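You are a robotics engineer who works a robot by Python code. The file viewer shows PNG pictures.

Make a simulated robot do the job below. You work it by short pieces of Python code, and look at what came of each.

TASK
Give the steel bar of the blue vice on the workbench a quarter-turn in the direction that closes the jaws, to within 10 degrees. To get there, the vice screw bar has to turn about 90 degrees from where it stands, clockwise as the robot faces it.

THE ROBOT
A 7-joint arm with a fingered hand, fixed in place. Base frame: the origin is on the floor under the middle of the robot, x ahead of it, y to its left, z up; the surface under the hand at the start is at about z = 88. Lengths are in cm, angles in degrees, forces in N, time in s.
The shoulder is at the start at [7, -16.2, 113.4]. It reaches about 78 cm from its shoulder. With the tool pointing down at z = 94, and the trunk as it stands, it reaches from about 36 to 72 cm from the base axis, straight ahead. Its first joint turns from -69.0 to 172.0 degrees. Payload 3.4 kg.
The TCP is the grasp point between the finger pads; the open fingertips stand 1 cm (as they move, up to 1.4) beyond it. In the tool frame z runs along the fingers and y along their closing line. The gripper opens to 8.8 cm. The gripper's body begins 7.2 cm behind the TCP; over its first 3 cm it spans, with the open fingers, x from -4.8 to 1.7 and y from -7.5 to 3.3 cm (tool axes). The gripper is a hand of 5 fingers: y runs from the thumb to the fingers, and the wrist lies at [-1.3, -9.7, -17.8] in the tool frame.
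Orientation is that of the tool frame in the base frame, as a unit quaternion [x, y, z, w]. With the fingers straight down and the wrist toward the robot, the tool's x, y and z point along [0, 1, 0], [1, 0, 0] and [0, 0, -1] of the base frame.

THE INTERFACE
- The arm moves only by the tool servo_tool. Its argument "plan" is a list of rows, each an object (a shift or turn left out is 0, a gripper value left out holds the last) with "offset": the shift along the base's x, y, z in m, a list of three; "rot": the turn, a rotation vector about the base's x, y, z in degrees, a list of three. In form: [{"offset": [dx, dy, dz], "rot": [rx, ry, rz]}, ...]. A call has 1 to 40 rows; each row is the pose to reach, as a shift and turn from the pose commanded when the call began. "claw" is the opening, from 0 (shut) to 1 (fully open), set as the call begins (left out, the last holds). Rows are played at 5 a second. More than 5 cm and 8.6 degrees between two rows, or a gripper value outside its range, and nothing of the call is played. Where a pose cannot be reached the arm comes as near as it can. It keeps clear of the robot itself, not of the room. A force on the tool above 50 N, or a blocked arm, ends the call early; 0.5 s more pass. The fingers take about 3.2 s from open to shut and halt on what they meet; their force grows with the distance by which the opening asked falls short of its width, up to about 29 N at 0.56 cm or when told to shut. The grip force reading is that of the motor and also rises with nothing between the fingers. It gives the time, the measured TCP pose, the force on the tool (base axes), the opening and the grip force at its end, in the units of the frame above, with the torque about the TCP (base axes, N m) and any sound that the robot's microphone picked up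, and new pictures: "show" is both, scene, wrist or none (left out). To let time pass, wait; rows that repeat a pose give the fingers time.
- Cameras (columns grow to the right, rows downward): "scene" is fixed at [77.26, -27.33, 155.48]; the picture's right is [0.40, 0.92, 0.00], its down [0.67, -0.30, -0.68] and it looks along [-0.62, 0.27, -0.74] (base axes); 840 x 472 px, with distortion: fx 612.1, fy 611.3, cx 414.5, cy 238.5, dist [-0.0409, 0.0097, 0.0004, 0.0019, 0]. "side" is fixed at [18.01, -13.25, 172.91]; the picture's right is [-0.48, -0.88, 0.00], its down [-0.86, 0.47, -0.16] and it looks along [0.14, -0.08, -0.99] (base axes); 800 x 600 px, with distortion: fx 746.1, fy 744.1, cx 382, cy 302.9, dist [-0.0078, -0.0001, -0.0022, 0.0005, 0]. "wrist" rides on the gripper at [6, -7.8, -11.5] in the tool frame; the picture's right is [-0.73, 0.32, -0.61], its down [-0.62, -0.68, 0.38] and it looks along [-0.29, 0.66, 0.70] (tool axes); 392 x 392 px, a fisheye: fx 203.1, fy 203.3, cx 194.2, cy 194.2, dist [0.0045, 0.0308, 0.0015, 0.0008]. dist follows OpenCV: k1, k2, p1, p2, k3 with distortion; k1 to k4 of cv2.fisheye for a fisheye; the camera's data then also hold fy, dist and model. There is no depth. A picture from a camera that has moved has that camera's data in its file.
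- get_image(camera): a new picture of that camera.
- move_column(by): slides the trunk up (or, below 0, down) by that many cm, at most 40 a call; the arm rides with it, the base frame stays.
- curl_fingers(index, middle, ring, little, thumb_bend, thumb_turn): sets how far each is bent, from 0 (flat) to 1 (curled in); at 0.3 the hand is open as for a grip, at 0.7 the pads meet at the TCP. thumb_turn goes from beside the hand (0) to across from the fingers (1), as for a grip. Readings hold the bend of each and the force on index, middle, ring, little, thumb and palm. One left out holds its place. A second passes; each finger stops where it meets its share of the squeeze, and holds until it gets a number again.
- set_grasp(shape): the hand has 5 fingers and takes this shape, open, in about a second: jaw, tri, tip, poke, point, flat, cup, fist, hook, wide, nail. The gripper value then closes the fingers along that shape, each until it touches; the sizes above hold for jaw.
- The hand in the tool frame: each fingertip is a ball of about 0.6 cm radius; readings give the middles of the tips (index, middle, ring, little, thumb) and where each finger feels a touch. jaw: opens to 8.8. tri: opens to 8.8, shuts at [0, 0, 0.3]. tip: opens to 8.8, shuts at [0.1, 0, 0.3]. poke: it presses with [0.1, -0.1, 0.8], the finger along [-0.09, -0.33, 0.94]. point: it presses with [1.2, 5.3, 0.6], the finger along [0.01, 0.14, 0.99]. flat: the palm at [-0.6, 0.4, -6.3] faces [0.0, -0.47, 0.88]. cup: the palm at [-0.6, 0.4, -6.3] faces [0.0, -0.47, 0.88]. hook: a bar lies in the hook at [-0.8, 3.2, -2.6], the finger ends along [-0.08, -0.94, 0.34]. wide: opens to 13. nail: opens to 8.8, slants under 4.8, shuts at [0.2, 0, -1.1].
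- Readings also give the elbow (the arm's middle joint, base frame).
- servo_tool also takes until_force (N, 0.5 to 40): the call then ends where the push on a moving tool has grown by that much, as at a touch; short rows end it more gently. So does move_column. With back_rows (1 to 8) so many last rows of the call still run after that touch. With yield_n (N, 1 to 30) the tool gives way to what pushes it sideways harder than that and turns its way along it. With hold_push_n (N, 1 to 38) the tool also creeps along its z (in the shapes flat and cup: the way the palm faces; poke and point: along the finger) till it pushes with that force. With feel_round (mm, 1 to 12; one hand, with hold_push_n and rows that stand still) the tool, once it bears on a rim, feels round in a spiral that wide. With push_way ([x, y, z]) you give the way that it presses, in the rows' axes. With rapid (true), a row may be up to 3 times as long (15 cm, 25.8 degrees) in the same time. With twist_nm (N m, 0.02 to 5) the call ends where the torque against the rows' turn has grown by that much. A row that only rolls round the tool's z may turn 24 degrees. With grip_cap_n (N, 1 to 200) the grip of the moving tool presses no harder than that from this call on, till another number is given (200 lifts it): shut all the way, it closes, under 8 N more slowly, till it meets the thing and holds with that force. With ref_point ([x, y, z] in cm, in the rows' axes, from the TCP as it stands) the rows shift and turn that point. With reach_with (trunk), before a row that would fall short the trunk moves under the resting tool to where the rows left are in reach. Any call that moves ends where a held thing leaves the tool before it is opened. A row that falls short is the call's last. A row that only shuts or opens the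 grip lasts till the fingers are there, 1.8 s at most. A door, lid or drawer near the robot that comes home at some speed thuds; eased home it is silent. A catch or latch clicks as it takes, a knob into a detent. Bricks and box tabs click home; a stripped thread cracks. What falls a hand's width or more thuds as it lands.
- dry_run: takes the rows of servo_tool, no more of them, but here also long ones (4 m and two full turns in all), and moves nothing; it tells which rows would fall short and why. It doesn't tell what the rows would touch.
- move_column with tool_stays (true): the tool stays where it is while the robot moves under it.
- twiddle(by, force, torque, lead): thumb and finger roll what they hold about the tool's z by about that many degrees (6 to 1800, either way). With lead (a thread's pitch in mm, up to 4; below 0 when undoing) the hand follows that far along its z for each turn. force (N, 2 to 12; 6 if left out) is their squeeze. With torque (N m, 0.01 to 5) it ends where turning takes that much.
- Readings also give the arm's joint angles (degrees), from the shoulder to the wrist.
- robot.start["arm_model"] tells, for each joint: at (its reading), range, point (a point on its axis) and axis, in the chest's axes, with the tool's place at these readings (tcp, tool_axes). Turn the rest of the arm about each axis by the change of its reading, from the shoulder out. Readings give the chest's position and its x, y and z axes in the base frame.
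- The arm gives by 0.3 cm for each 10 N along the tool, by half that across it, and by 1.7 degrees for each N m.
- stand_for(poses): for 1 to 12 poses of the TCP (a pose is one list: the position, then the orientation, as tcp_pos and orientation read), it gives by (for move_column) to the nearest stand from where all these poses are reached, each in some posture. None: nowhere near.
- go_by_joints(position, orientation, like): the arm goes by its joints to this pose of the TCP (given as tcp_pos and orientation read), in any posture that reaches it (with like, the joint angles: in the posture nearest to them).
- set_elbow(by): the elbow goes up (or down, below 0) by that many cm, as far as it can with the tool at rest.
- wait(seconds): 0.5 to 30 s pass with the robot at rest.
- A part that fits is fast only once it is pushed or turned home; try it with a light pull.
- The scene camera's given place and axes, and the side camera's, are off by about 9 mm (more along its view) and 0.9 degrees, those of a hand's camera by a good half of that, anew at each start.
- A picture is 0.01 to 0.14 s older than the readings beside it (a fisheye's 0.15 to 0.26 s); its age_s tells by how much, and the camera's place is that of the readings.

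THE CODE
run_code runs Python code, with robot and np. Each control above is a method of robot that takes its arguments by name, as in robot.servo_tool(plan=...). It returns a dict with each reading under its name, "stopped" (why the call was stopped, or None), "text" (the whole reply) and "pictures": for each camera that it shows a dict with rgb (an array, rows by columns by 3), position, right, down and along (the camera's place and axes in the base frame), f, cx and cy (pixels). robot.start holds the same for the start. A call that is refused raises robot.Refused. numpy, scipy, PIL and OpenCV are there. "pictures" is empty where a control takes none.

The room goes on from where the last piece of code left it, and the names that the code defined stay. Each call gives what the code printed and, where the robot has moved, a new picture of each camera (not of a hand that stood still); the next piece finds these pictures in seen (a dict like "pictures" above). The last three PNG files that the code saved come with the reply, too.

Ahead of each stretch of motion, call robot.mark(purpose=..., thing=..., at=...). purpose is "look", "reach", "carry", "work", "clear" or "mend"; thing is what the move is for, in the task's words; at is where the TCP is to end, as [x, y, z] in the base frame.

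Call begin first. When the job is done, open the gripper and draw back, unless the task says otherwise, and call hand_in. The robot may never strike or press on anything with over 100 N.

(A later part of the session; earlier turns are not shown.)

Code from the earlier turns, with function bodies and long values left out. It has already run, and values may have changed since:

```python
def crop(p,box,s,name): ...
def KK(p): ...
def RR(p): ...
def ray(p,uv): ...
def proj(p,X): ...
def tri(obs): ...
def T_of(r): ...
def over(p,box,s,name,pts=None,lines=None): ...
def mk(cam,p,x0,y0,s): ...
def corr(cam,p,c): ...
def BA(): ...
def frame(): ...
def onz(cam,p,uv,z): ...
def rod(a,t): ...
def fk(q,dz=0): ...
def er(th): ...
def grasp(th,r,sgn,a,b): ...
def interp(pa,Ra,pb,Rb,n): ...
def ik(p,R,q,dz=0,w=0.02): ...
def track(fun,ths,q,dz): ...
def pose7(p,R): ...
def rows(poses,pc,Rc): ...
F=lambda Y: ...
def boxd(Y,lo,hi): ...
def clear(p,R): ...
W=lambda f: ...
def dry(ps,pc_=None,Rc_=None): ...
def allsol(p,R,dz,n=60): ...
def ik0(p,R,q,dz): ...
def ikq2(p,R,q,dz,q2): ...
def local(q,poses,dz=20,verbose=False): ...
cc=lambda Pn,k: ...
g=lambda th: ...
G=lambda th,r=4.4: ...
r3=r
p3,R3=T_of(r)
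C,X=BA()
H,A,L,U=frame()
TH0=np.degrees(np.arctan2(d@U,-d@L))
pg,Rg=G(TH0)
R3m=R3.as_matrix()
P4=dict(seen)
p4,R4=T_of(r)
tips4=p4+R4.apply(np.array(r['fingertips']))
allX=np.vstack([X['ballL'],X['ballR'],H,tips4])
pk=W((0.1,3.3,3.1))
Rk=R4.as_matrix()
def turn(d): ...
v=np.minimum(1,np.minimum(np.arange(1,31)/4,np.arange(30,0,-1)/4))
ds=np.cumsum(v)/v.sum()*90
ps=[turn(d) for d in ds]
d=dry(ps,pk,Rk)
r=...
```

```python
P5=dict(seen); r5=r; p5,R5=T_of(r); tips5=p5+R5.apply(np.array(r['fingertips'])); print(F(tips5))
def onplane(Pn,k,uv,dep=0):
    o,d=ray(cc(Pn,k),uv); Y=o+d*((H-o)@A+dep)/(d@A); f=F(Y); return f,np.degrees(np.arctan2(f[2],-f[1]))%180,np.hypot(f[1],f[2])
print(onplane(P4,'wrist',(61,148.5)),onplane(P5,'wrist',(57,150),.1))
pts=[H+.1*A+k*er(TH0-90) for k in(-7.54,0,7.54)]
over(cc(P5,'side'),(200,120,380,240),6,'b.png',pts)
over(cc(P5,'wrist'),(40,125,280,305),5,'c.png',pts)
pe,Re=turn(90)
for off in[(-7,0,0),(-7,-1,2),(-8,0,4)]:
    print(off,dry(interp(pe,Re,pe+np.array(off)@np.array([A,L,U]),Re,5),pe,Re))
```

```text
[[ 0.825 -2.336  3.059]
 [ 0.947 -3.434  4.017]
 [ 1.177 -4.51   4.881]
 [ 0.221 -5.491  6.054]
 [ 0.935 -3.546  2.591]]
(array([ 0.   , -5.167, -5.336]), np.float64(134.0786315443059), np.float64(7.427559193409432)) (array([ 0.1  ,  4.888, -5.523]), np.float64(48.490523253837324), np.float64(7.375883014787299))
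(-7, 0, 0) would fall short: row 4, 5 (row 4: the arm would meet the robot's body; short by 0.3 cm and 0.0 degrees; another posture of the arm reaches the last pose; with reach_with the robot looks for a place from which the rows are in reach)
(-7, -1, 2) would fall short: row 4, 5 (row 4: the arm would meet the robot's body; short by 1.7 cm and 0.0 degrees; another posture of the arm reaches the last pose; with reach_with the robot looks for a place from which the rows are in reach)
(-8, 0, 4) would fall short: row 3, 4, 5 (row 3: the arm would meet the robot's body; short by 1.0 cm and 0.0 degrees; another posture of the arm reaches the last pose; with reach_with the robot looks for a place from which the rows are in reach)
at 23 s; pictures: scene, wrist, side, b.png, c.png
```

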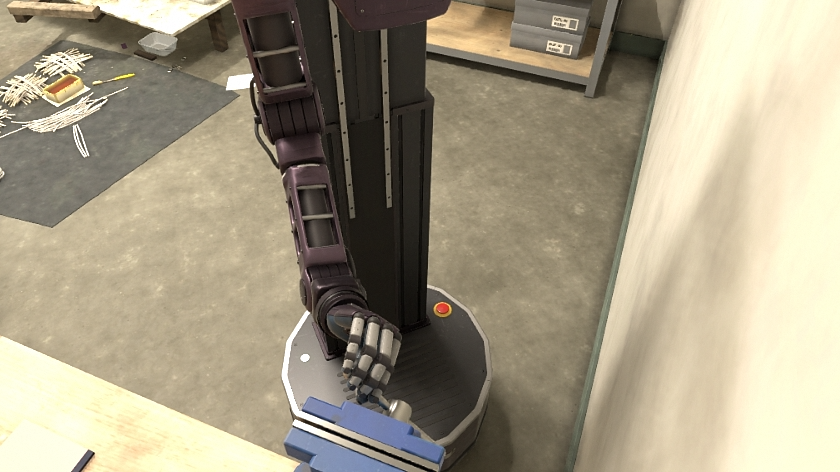

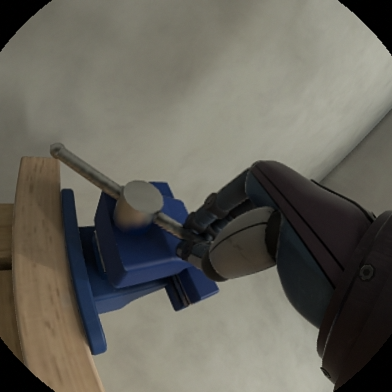

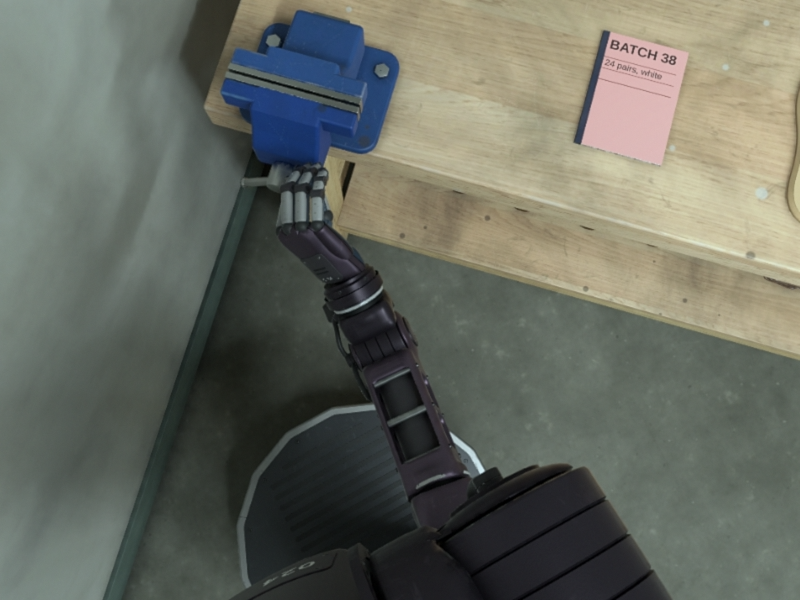

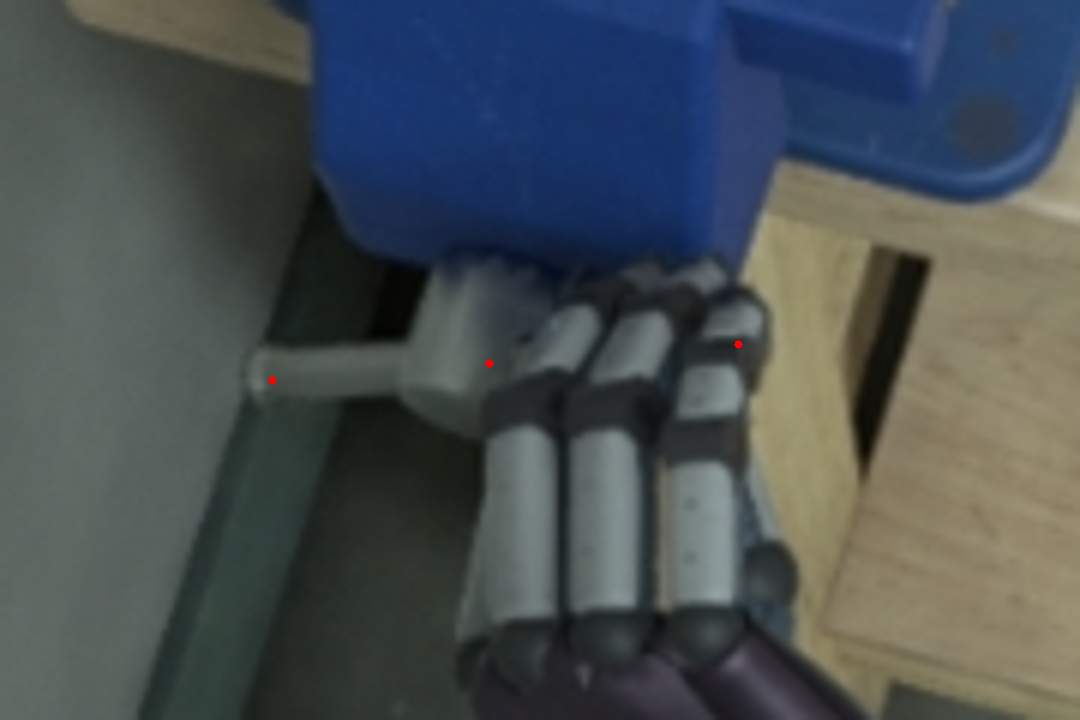

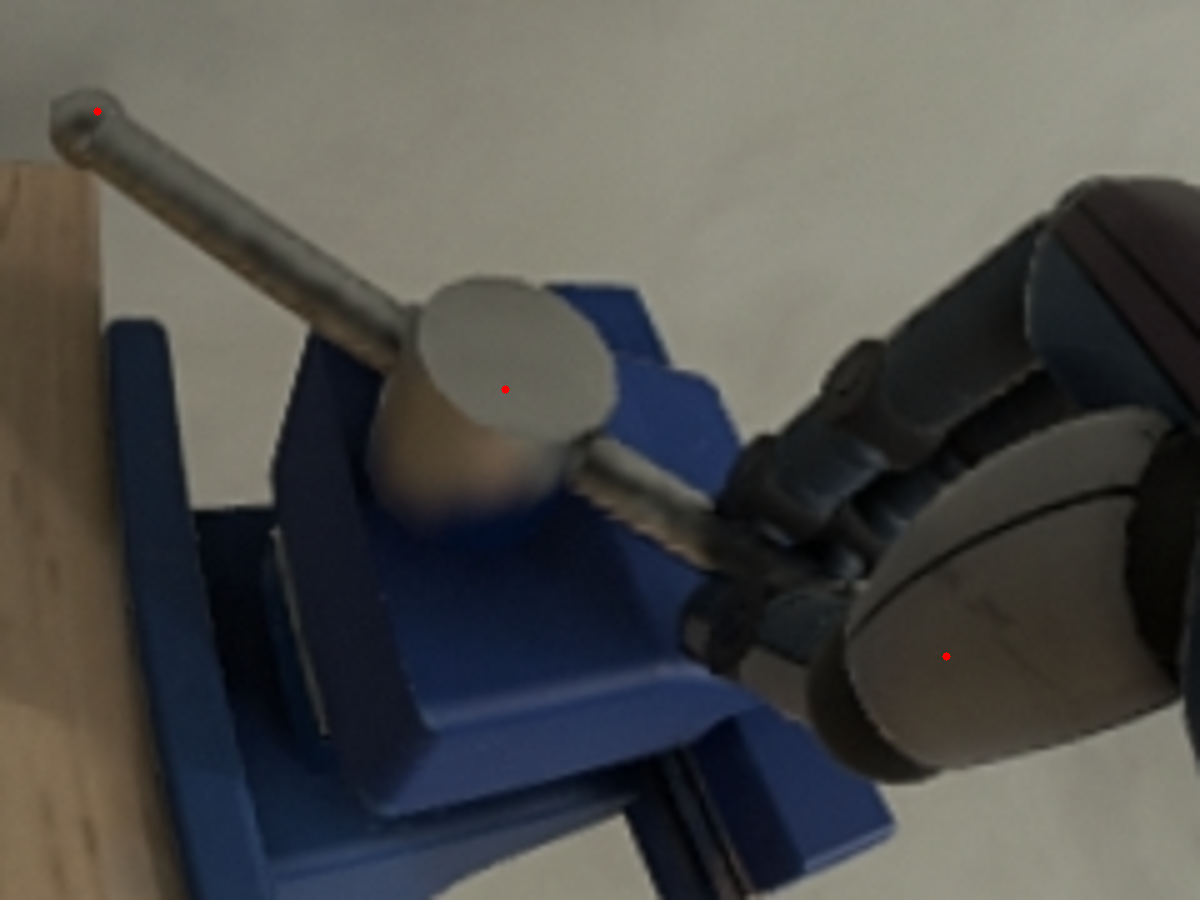

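```python
B=np.array([A,L,U])
def retreat(end,roll,yaw,n=9):
    ps=[]
    for u in np.linspace(0,1,n+1)[1:]:
        s=u*u*(3-2*u); c1=np.array([-4,0,0]); c2=np.array([-7,0,0]); e=np.array(end)
        off=3*(1-s)**2*s*c1+3*(1-s)*s*s*c2+s**3*e; k=max(0,(s-.2)/.8)
        ps.append((pe+off@B,rod(U,np.radians(yaw*k))@rod(A,np.radians(roll*k))@Re))
    return ps
for end,roll,yaw in[((-9,4,0),0,0),((-9,5,3),0,0),((-9,3,0),-20,0),((-9,4,2),-25,0),((-10,5,2),-30,0),((-9,3,0),0,-15),((-9,3,0),0,15)]:
    print(end,roll,yaw,dry(retreat(end,roll,yaw),pe,Re)[:140])
```

```text
(-9, 4, 0) 0 0 would fall short: row 5, 6, 7, 8, 9 (row 5: the arm would meet the robot's body; short by 0.9 cm and 0.0 degrees; another posture of the arm
(-9, 5, 3) 0 0 would fall short: row 5, 6, 7, 8, 9 (row 5: the arm would meet the robot's body; short by 1.1 cm and 0.0 degrees; another posture of the arm
(-9, 3, 0) -20 0 would fall short: row 5, 6, 7, 8, 9 (row 5: the arm would meet the robot's body; short by 1.6 cm and 5.0 degrees; another posture of the arm
(-9, 4, 2) -25 0 would fall short: row 4, 5, 6, 7, 8, 9 (row 4: the arm would meet the robot's body; short by 0.4 cm and 1.0 degrees; another posture of the 
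(-10, 5, 2) -30 0 would fall short: row 4, 5, 6, 7, 8, 9 (row 4: the arm would meet the robot's body; short by 0.6 cm and 2.0 degrees; another posture of the 
(-9, 3, 0) 0 -15 would fall short: row 4, 5, 6, 7, 8, 9 (row 4: the arm would meet the robot's body; short by 1.1 cm and 2.0 degrees; another posture of the 
(-9, 3, 0) 0 15 would fall short: row 6, 7, 8, 9 (row 6: the arm would meet the robot's body; short by 1.1 cm and 2.0 degrees; another posture of the arm re
at 23 s; pictures: scene, wrist, side
```

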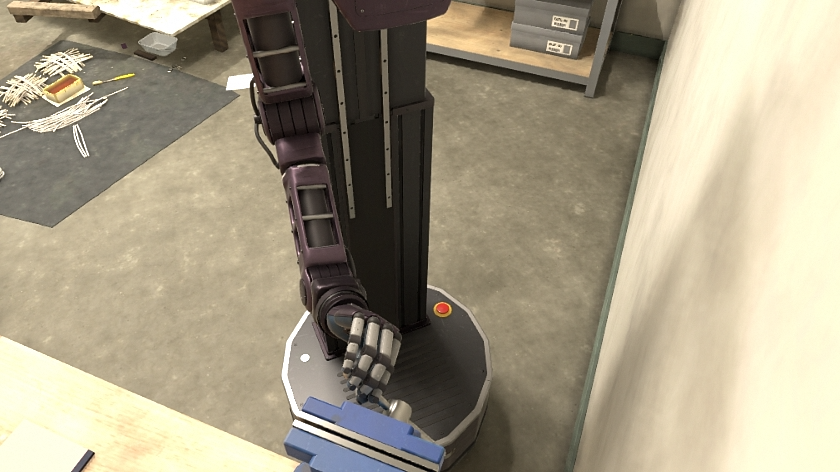

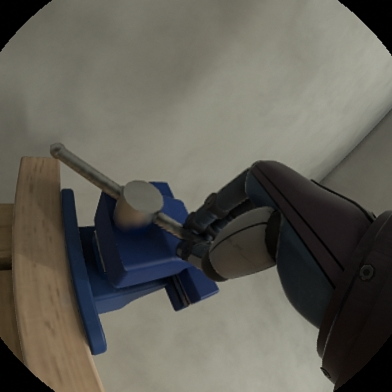

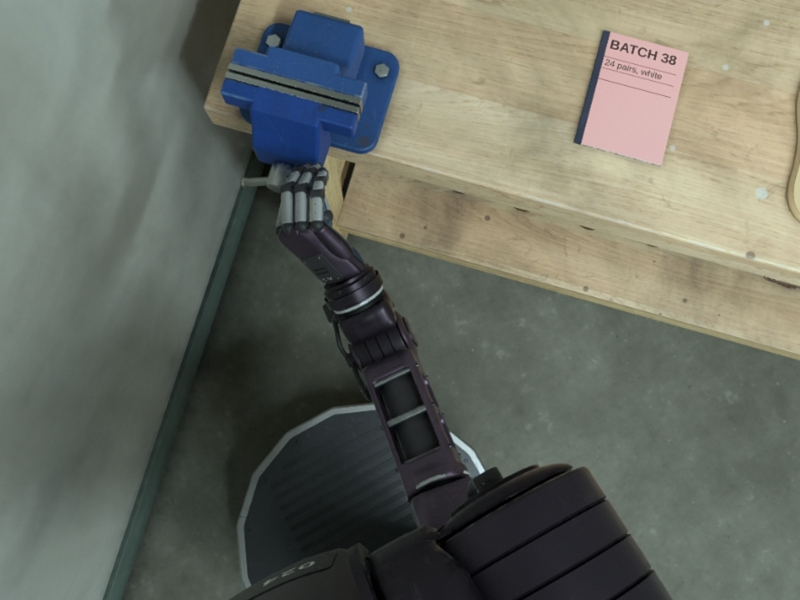

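```python
for end,roll,yaw in[((-9,0,0),0,25),((-9,-3,0),0,20),((-9,-3,0),0,30),((-9,-5,0),0,15),((-9,-5,2),0,30),((-8,-6,0),0,25),((-9,-3,0),10,20),((-9,3,0),0,35)]:
    print(end,roll,yaw,dry(retreat(end,roll,yaw),pe,Re)[:140])
```

```text
(-9, 0, 0) 0 25 would fall short: row 5 (row 5: the arm would meet the robot's body; short by 0.3 cm and 1.0 degrees; another posture of the arm reaches the
(-9, -3, 0) 0 20 would fall short: row 5, 6, 7, 8, 9 (row 5: the arm would meet the robot's body; short by 0.7 cm and 2.0 degrees; another posture of the arm
(-9, -3, 0) 0 30 every row is in reach
(-9, -5, 0) 0 15 would fall short: row 5, 6, 7, 8, 9 (row 5: the arm would meet the robot's body; short by 1.0 cm and 2.0 degrees; another posture of the arm
(-9, -5, 2) 0 30 would fall short: row 5 (row 5: the arm would meet the robot's body; short by 1.1 cm and 5.0 degrees; another posture of the arm reaches the
(-8, -6, 0) 0 25 would fall short: row 5, 6 (row 5: the arm would meet the robot's body; short by 0.9 cm and 3.0 degrees; another posture of the arm reaches 
(-9, -3, 0) 10 20 would fall short: row 6, 7, 8, 9 (row 6: the arm would meet the robot's body; short by 0.6 cm and 2.0 degrees; another posture of the arm re
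(-9, 3, 0) 0 35 every row is in reach
at 23 s; pictures: scene, wrist, side
```

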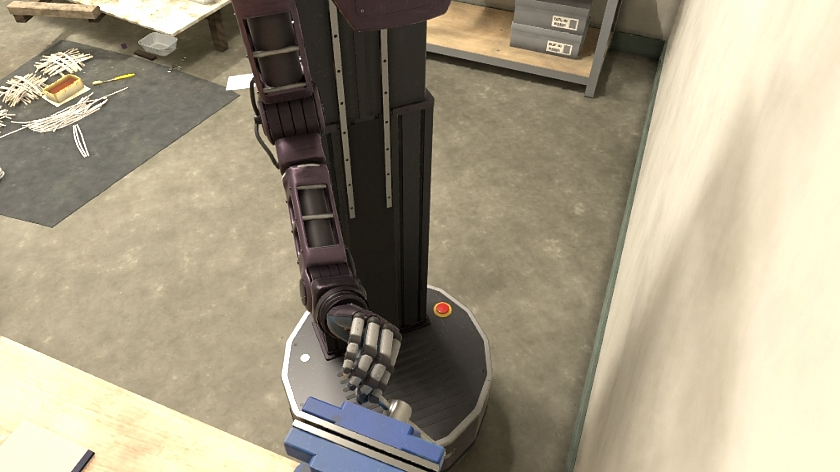

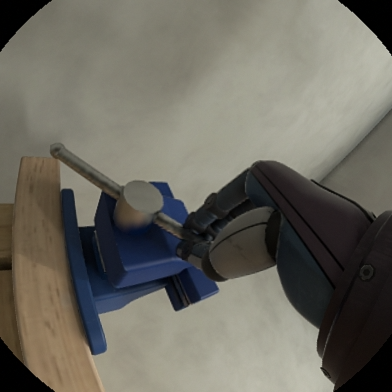

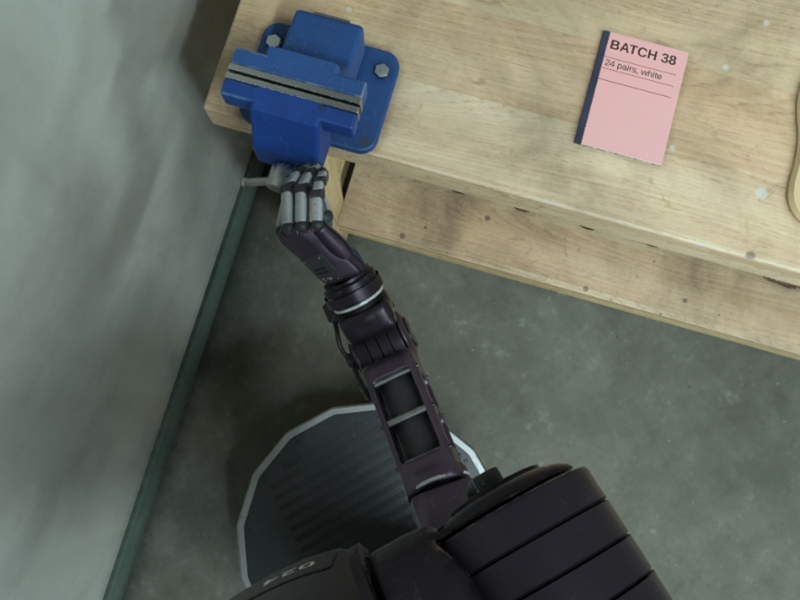

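```python
ps=retreat((-11,0,0),0,40,12); d=dry(ps,pe,Re); print(d)
ft=np.array(r3['fingertips'])
def bard(p,R):
    Y=p+ft@R.T-H; e=er(47); k=np.clip(Y@e,-7.6,7.6); return np.linalg.norm(Y-np.outer(k,e),axis=1).min()
m=[bard(*x) for x in ps]; print(np.round(m,1),np.min([clear(*x) for x in ps],axis=0))
if d.startswith('every') and min(m)>1.8:
    robot.mark(purpose='clear',thing='steel bar of the blue vice',at=ps[-1][0].tolist())
    r=robot.servo_tool(plan=[{'offset':[0,0,0]}],claw=0.42); print(r['text'])
    if r['opening']>3 and max(r['finger forces'])<1:
        r=robot.servo_tool(plan=rows(ps,pe,Re),claw=1); print(r['text']); print(F(r['tcp_pos']))
```

```text
every row is in reach
[2.5 2.5 2.7 3.2 4.  4.9 5.9 6.9 7.9 8.7 9.3 9.5] [ 0.292  1.071  8.466 24.33 ]
clock: 25.0
tcp_pos: [45.03, -18.43, 96.0]
orientation: [0.413, 0.576, 0.094, 0.699]
force: [-0.1, -0.6, 0.2]
mean force: [1.5, -0.76, -0.34]
ft_torque: [0.0, -0.02, -0.05]
opening: 3.65
grip_force: 0.0
shape: jaw
bend: [0.53, 0.53, 0.53, 0.53, 0.54, 1.0]
finger forces: [0.0, 0.1, 0.0, 0.0, 0.0, 0.0]
fingertips: [[0.53, 2.46, 0.33], [-0.94, 2.49, 0.2], [-2.31, 2.52, -0.01], [-3.62, 2.55, -0.98], [-0.03, -2.44, 0.29]]
joint angles: [-13.2, -5.5, 8.9, 82.1, 164.7, -46.8, 138.9]
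elbow: [2.43, -13.39, 102.5]
joints allow a turn about the tool's z of: [10.0, -200.0]
trunk travel left (down, up): [-82.0, 12.0]
chest position: [0.09, -0.15, 133.49]
chest axes: [[1.0, 0.0, 0.0003], [0.0, 1.0, 0.0011], [-0.0003, -0.0011, 1.0]]
clock: 28.6
tcp_pos: [36.83, -10.31, 95.93]
orientation: [0.193, 0.684, 0.329, 0.622]
force: [0.0, -0.5, 0.2]
ft_torque: [0.01, 0.01, -0.03]
opening: 8.77
grip_force: 0.2
shape: jaw
bend: [0.3, 0.3, 0.3, 0.3, 0.3, 0.97]
finger forces: [0.0, 0.0, 0.0, 0.0, 0.1, 0.0]
fingertips: [[0.57, 4.87, 0.23], [-0.96, 5.05, 0.43], [-2.29, 5.05, 0.04], [-3.59, 4.91, -1.77], [-0.03, -5.01, 0.04]]
joint angles: [-20.7, 16.1, -9.2, 86.3, 158.6, -59.3, 160.9]
elbow: [-1.06, -24.65, 104.3]
joints allow a turn about the tool's z of: [20.0, -70.0]
trunk travel left (down, up): [-82.0, 12.0]
chest position: [0.07, -0.2, 133.49]
chest axes: [[1.0, 0.0, 0.0004], [0.0, 1.0, 0.0014], [-0.0004, -0.0014, 1.0]]
[-10.833  -3.169   3.179]
at 29 s; pictures: scene, wrist, side
```

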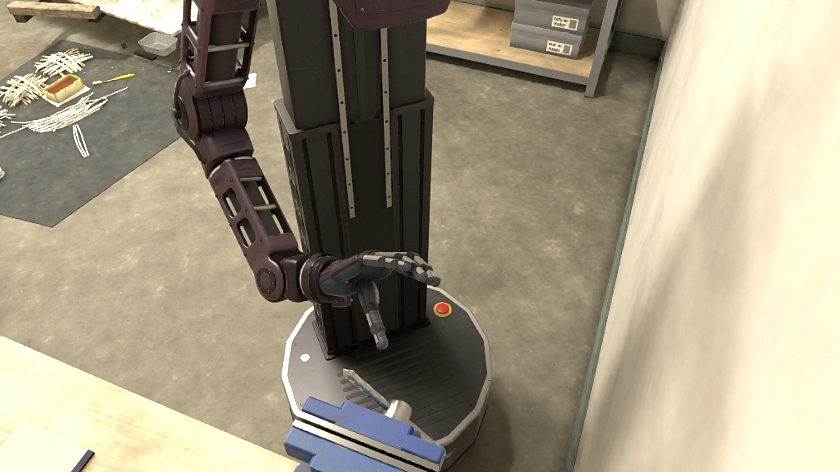

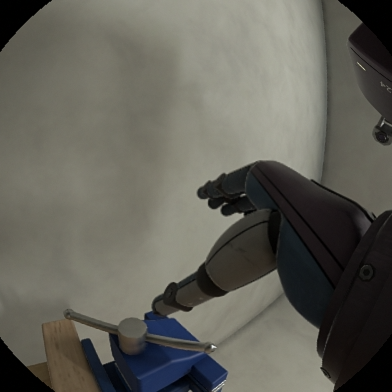

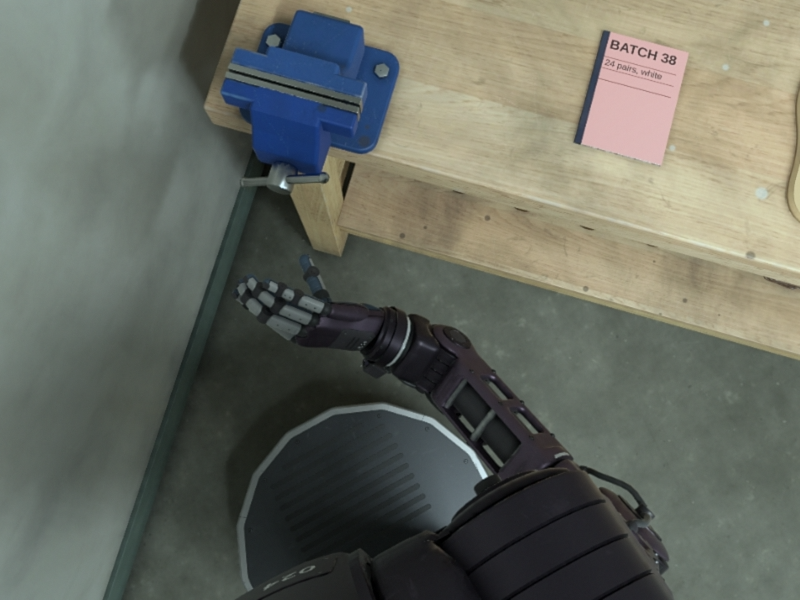

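```python
P6=dict(seen)
up,e1=tri([(cc(P6,'side'),(323.5,177)),(cc(P6,'scene'),(348,373.5)),(cc(P6,'wrist'),(209.5,347))])
lo,e2=tri([(cc(P6,'side'),(244.5,182)),(cc(P6,'wrist'),(68.5,313.5))])
d=up-lo; th=np.degrees(np.arctan2(d@U,-d@L)); print(F(up),e1,F(lo),e2,np.linalg.norm(d),th,'turned',TH0-th)
pts=[H+k*er(TH0-90) for k in(-7.54,0,7.54)]; ln=[[H+k*er(TH0-t) for k in np.linspace(-7.54,7.54,9)] for t in(80,100)]
over(cc(P6,'scene'),(310,340,460,450),6,'a.png',pts,ln)
over(cc(P6,'wrist'),(45,280,235,392),6,'c.png',pts,ln)
```

```text
[ 0.165 -5.377  5.372] [0.039 0.08  0.083] [ 0.182  5.339 -5.312] [0.012 0.012] 15.132391735113464 44.914560288249945 turned 90.67838355705051
at 29 s; pictures: a.png, c.png
```

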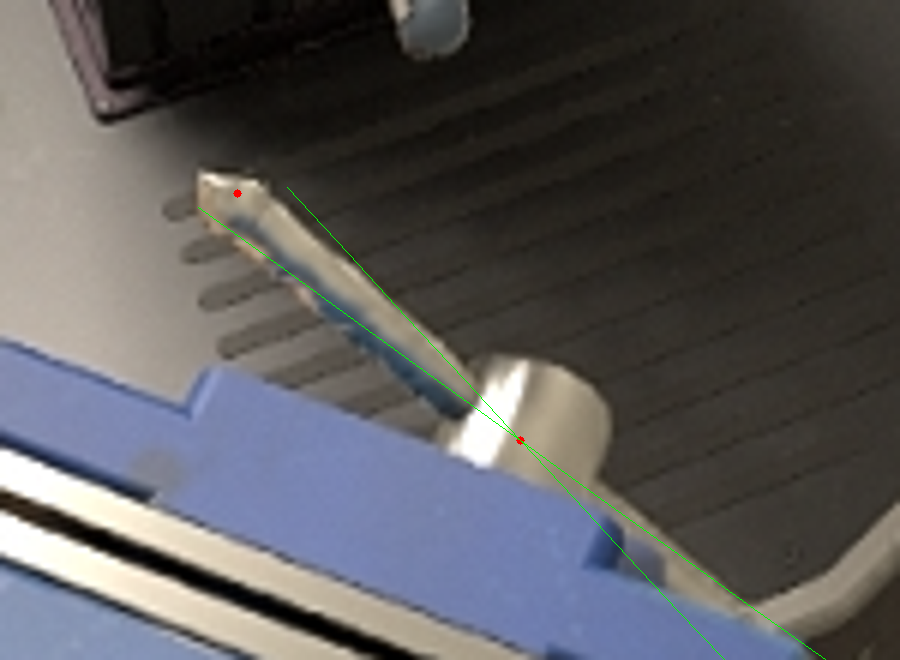

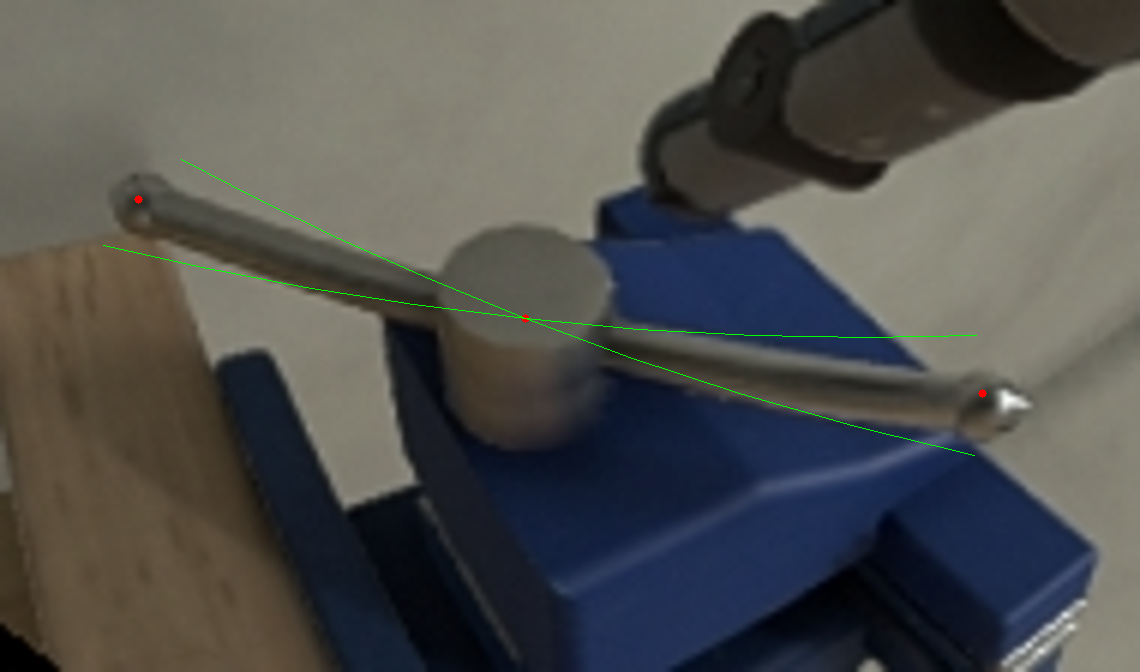

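Request:
hand_in()

```text
Handed in.
```

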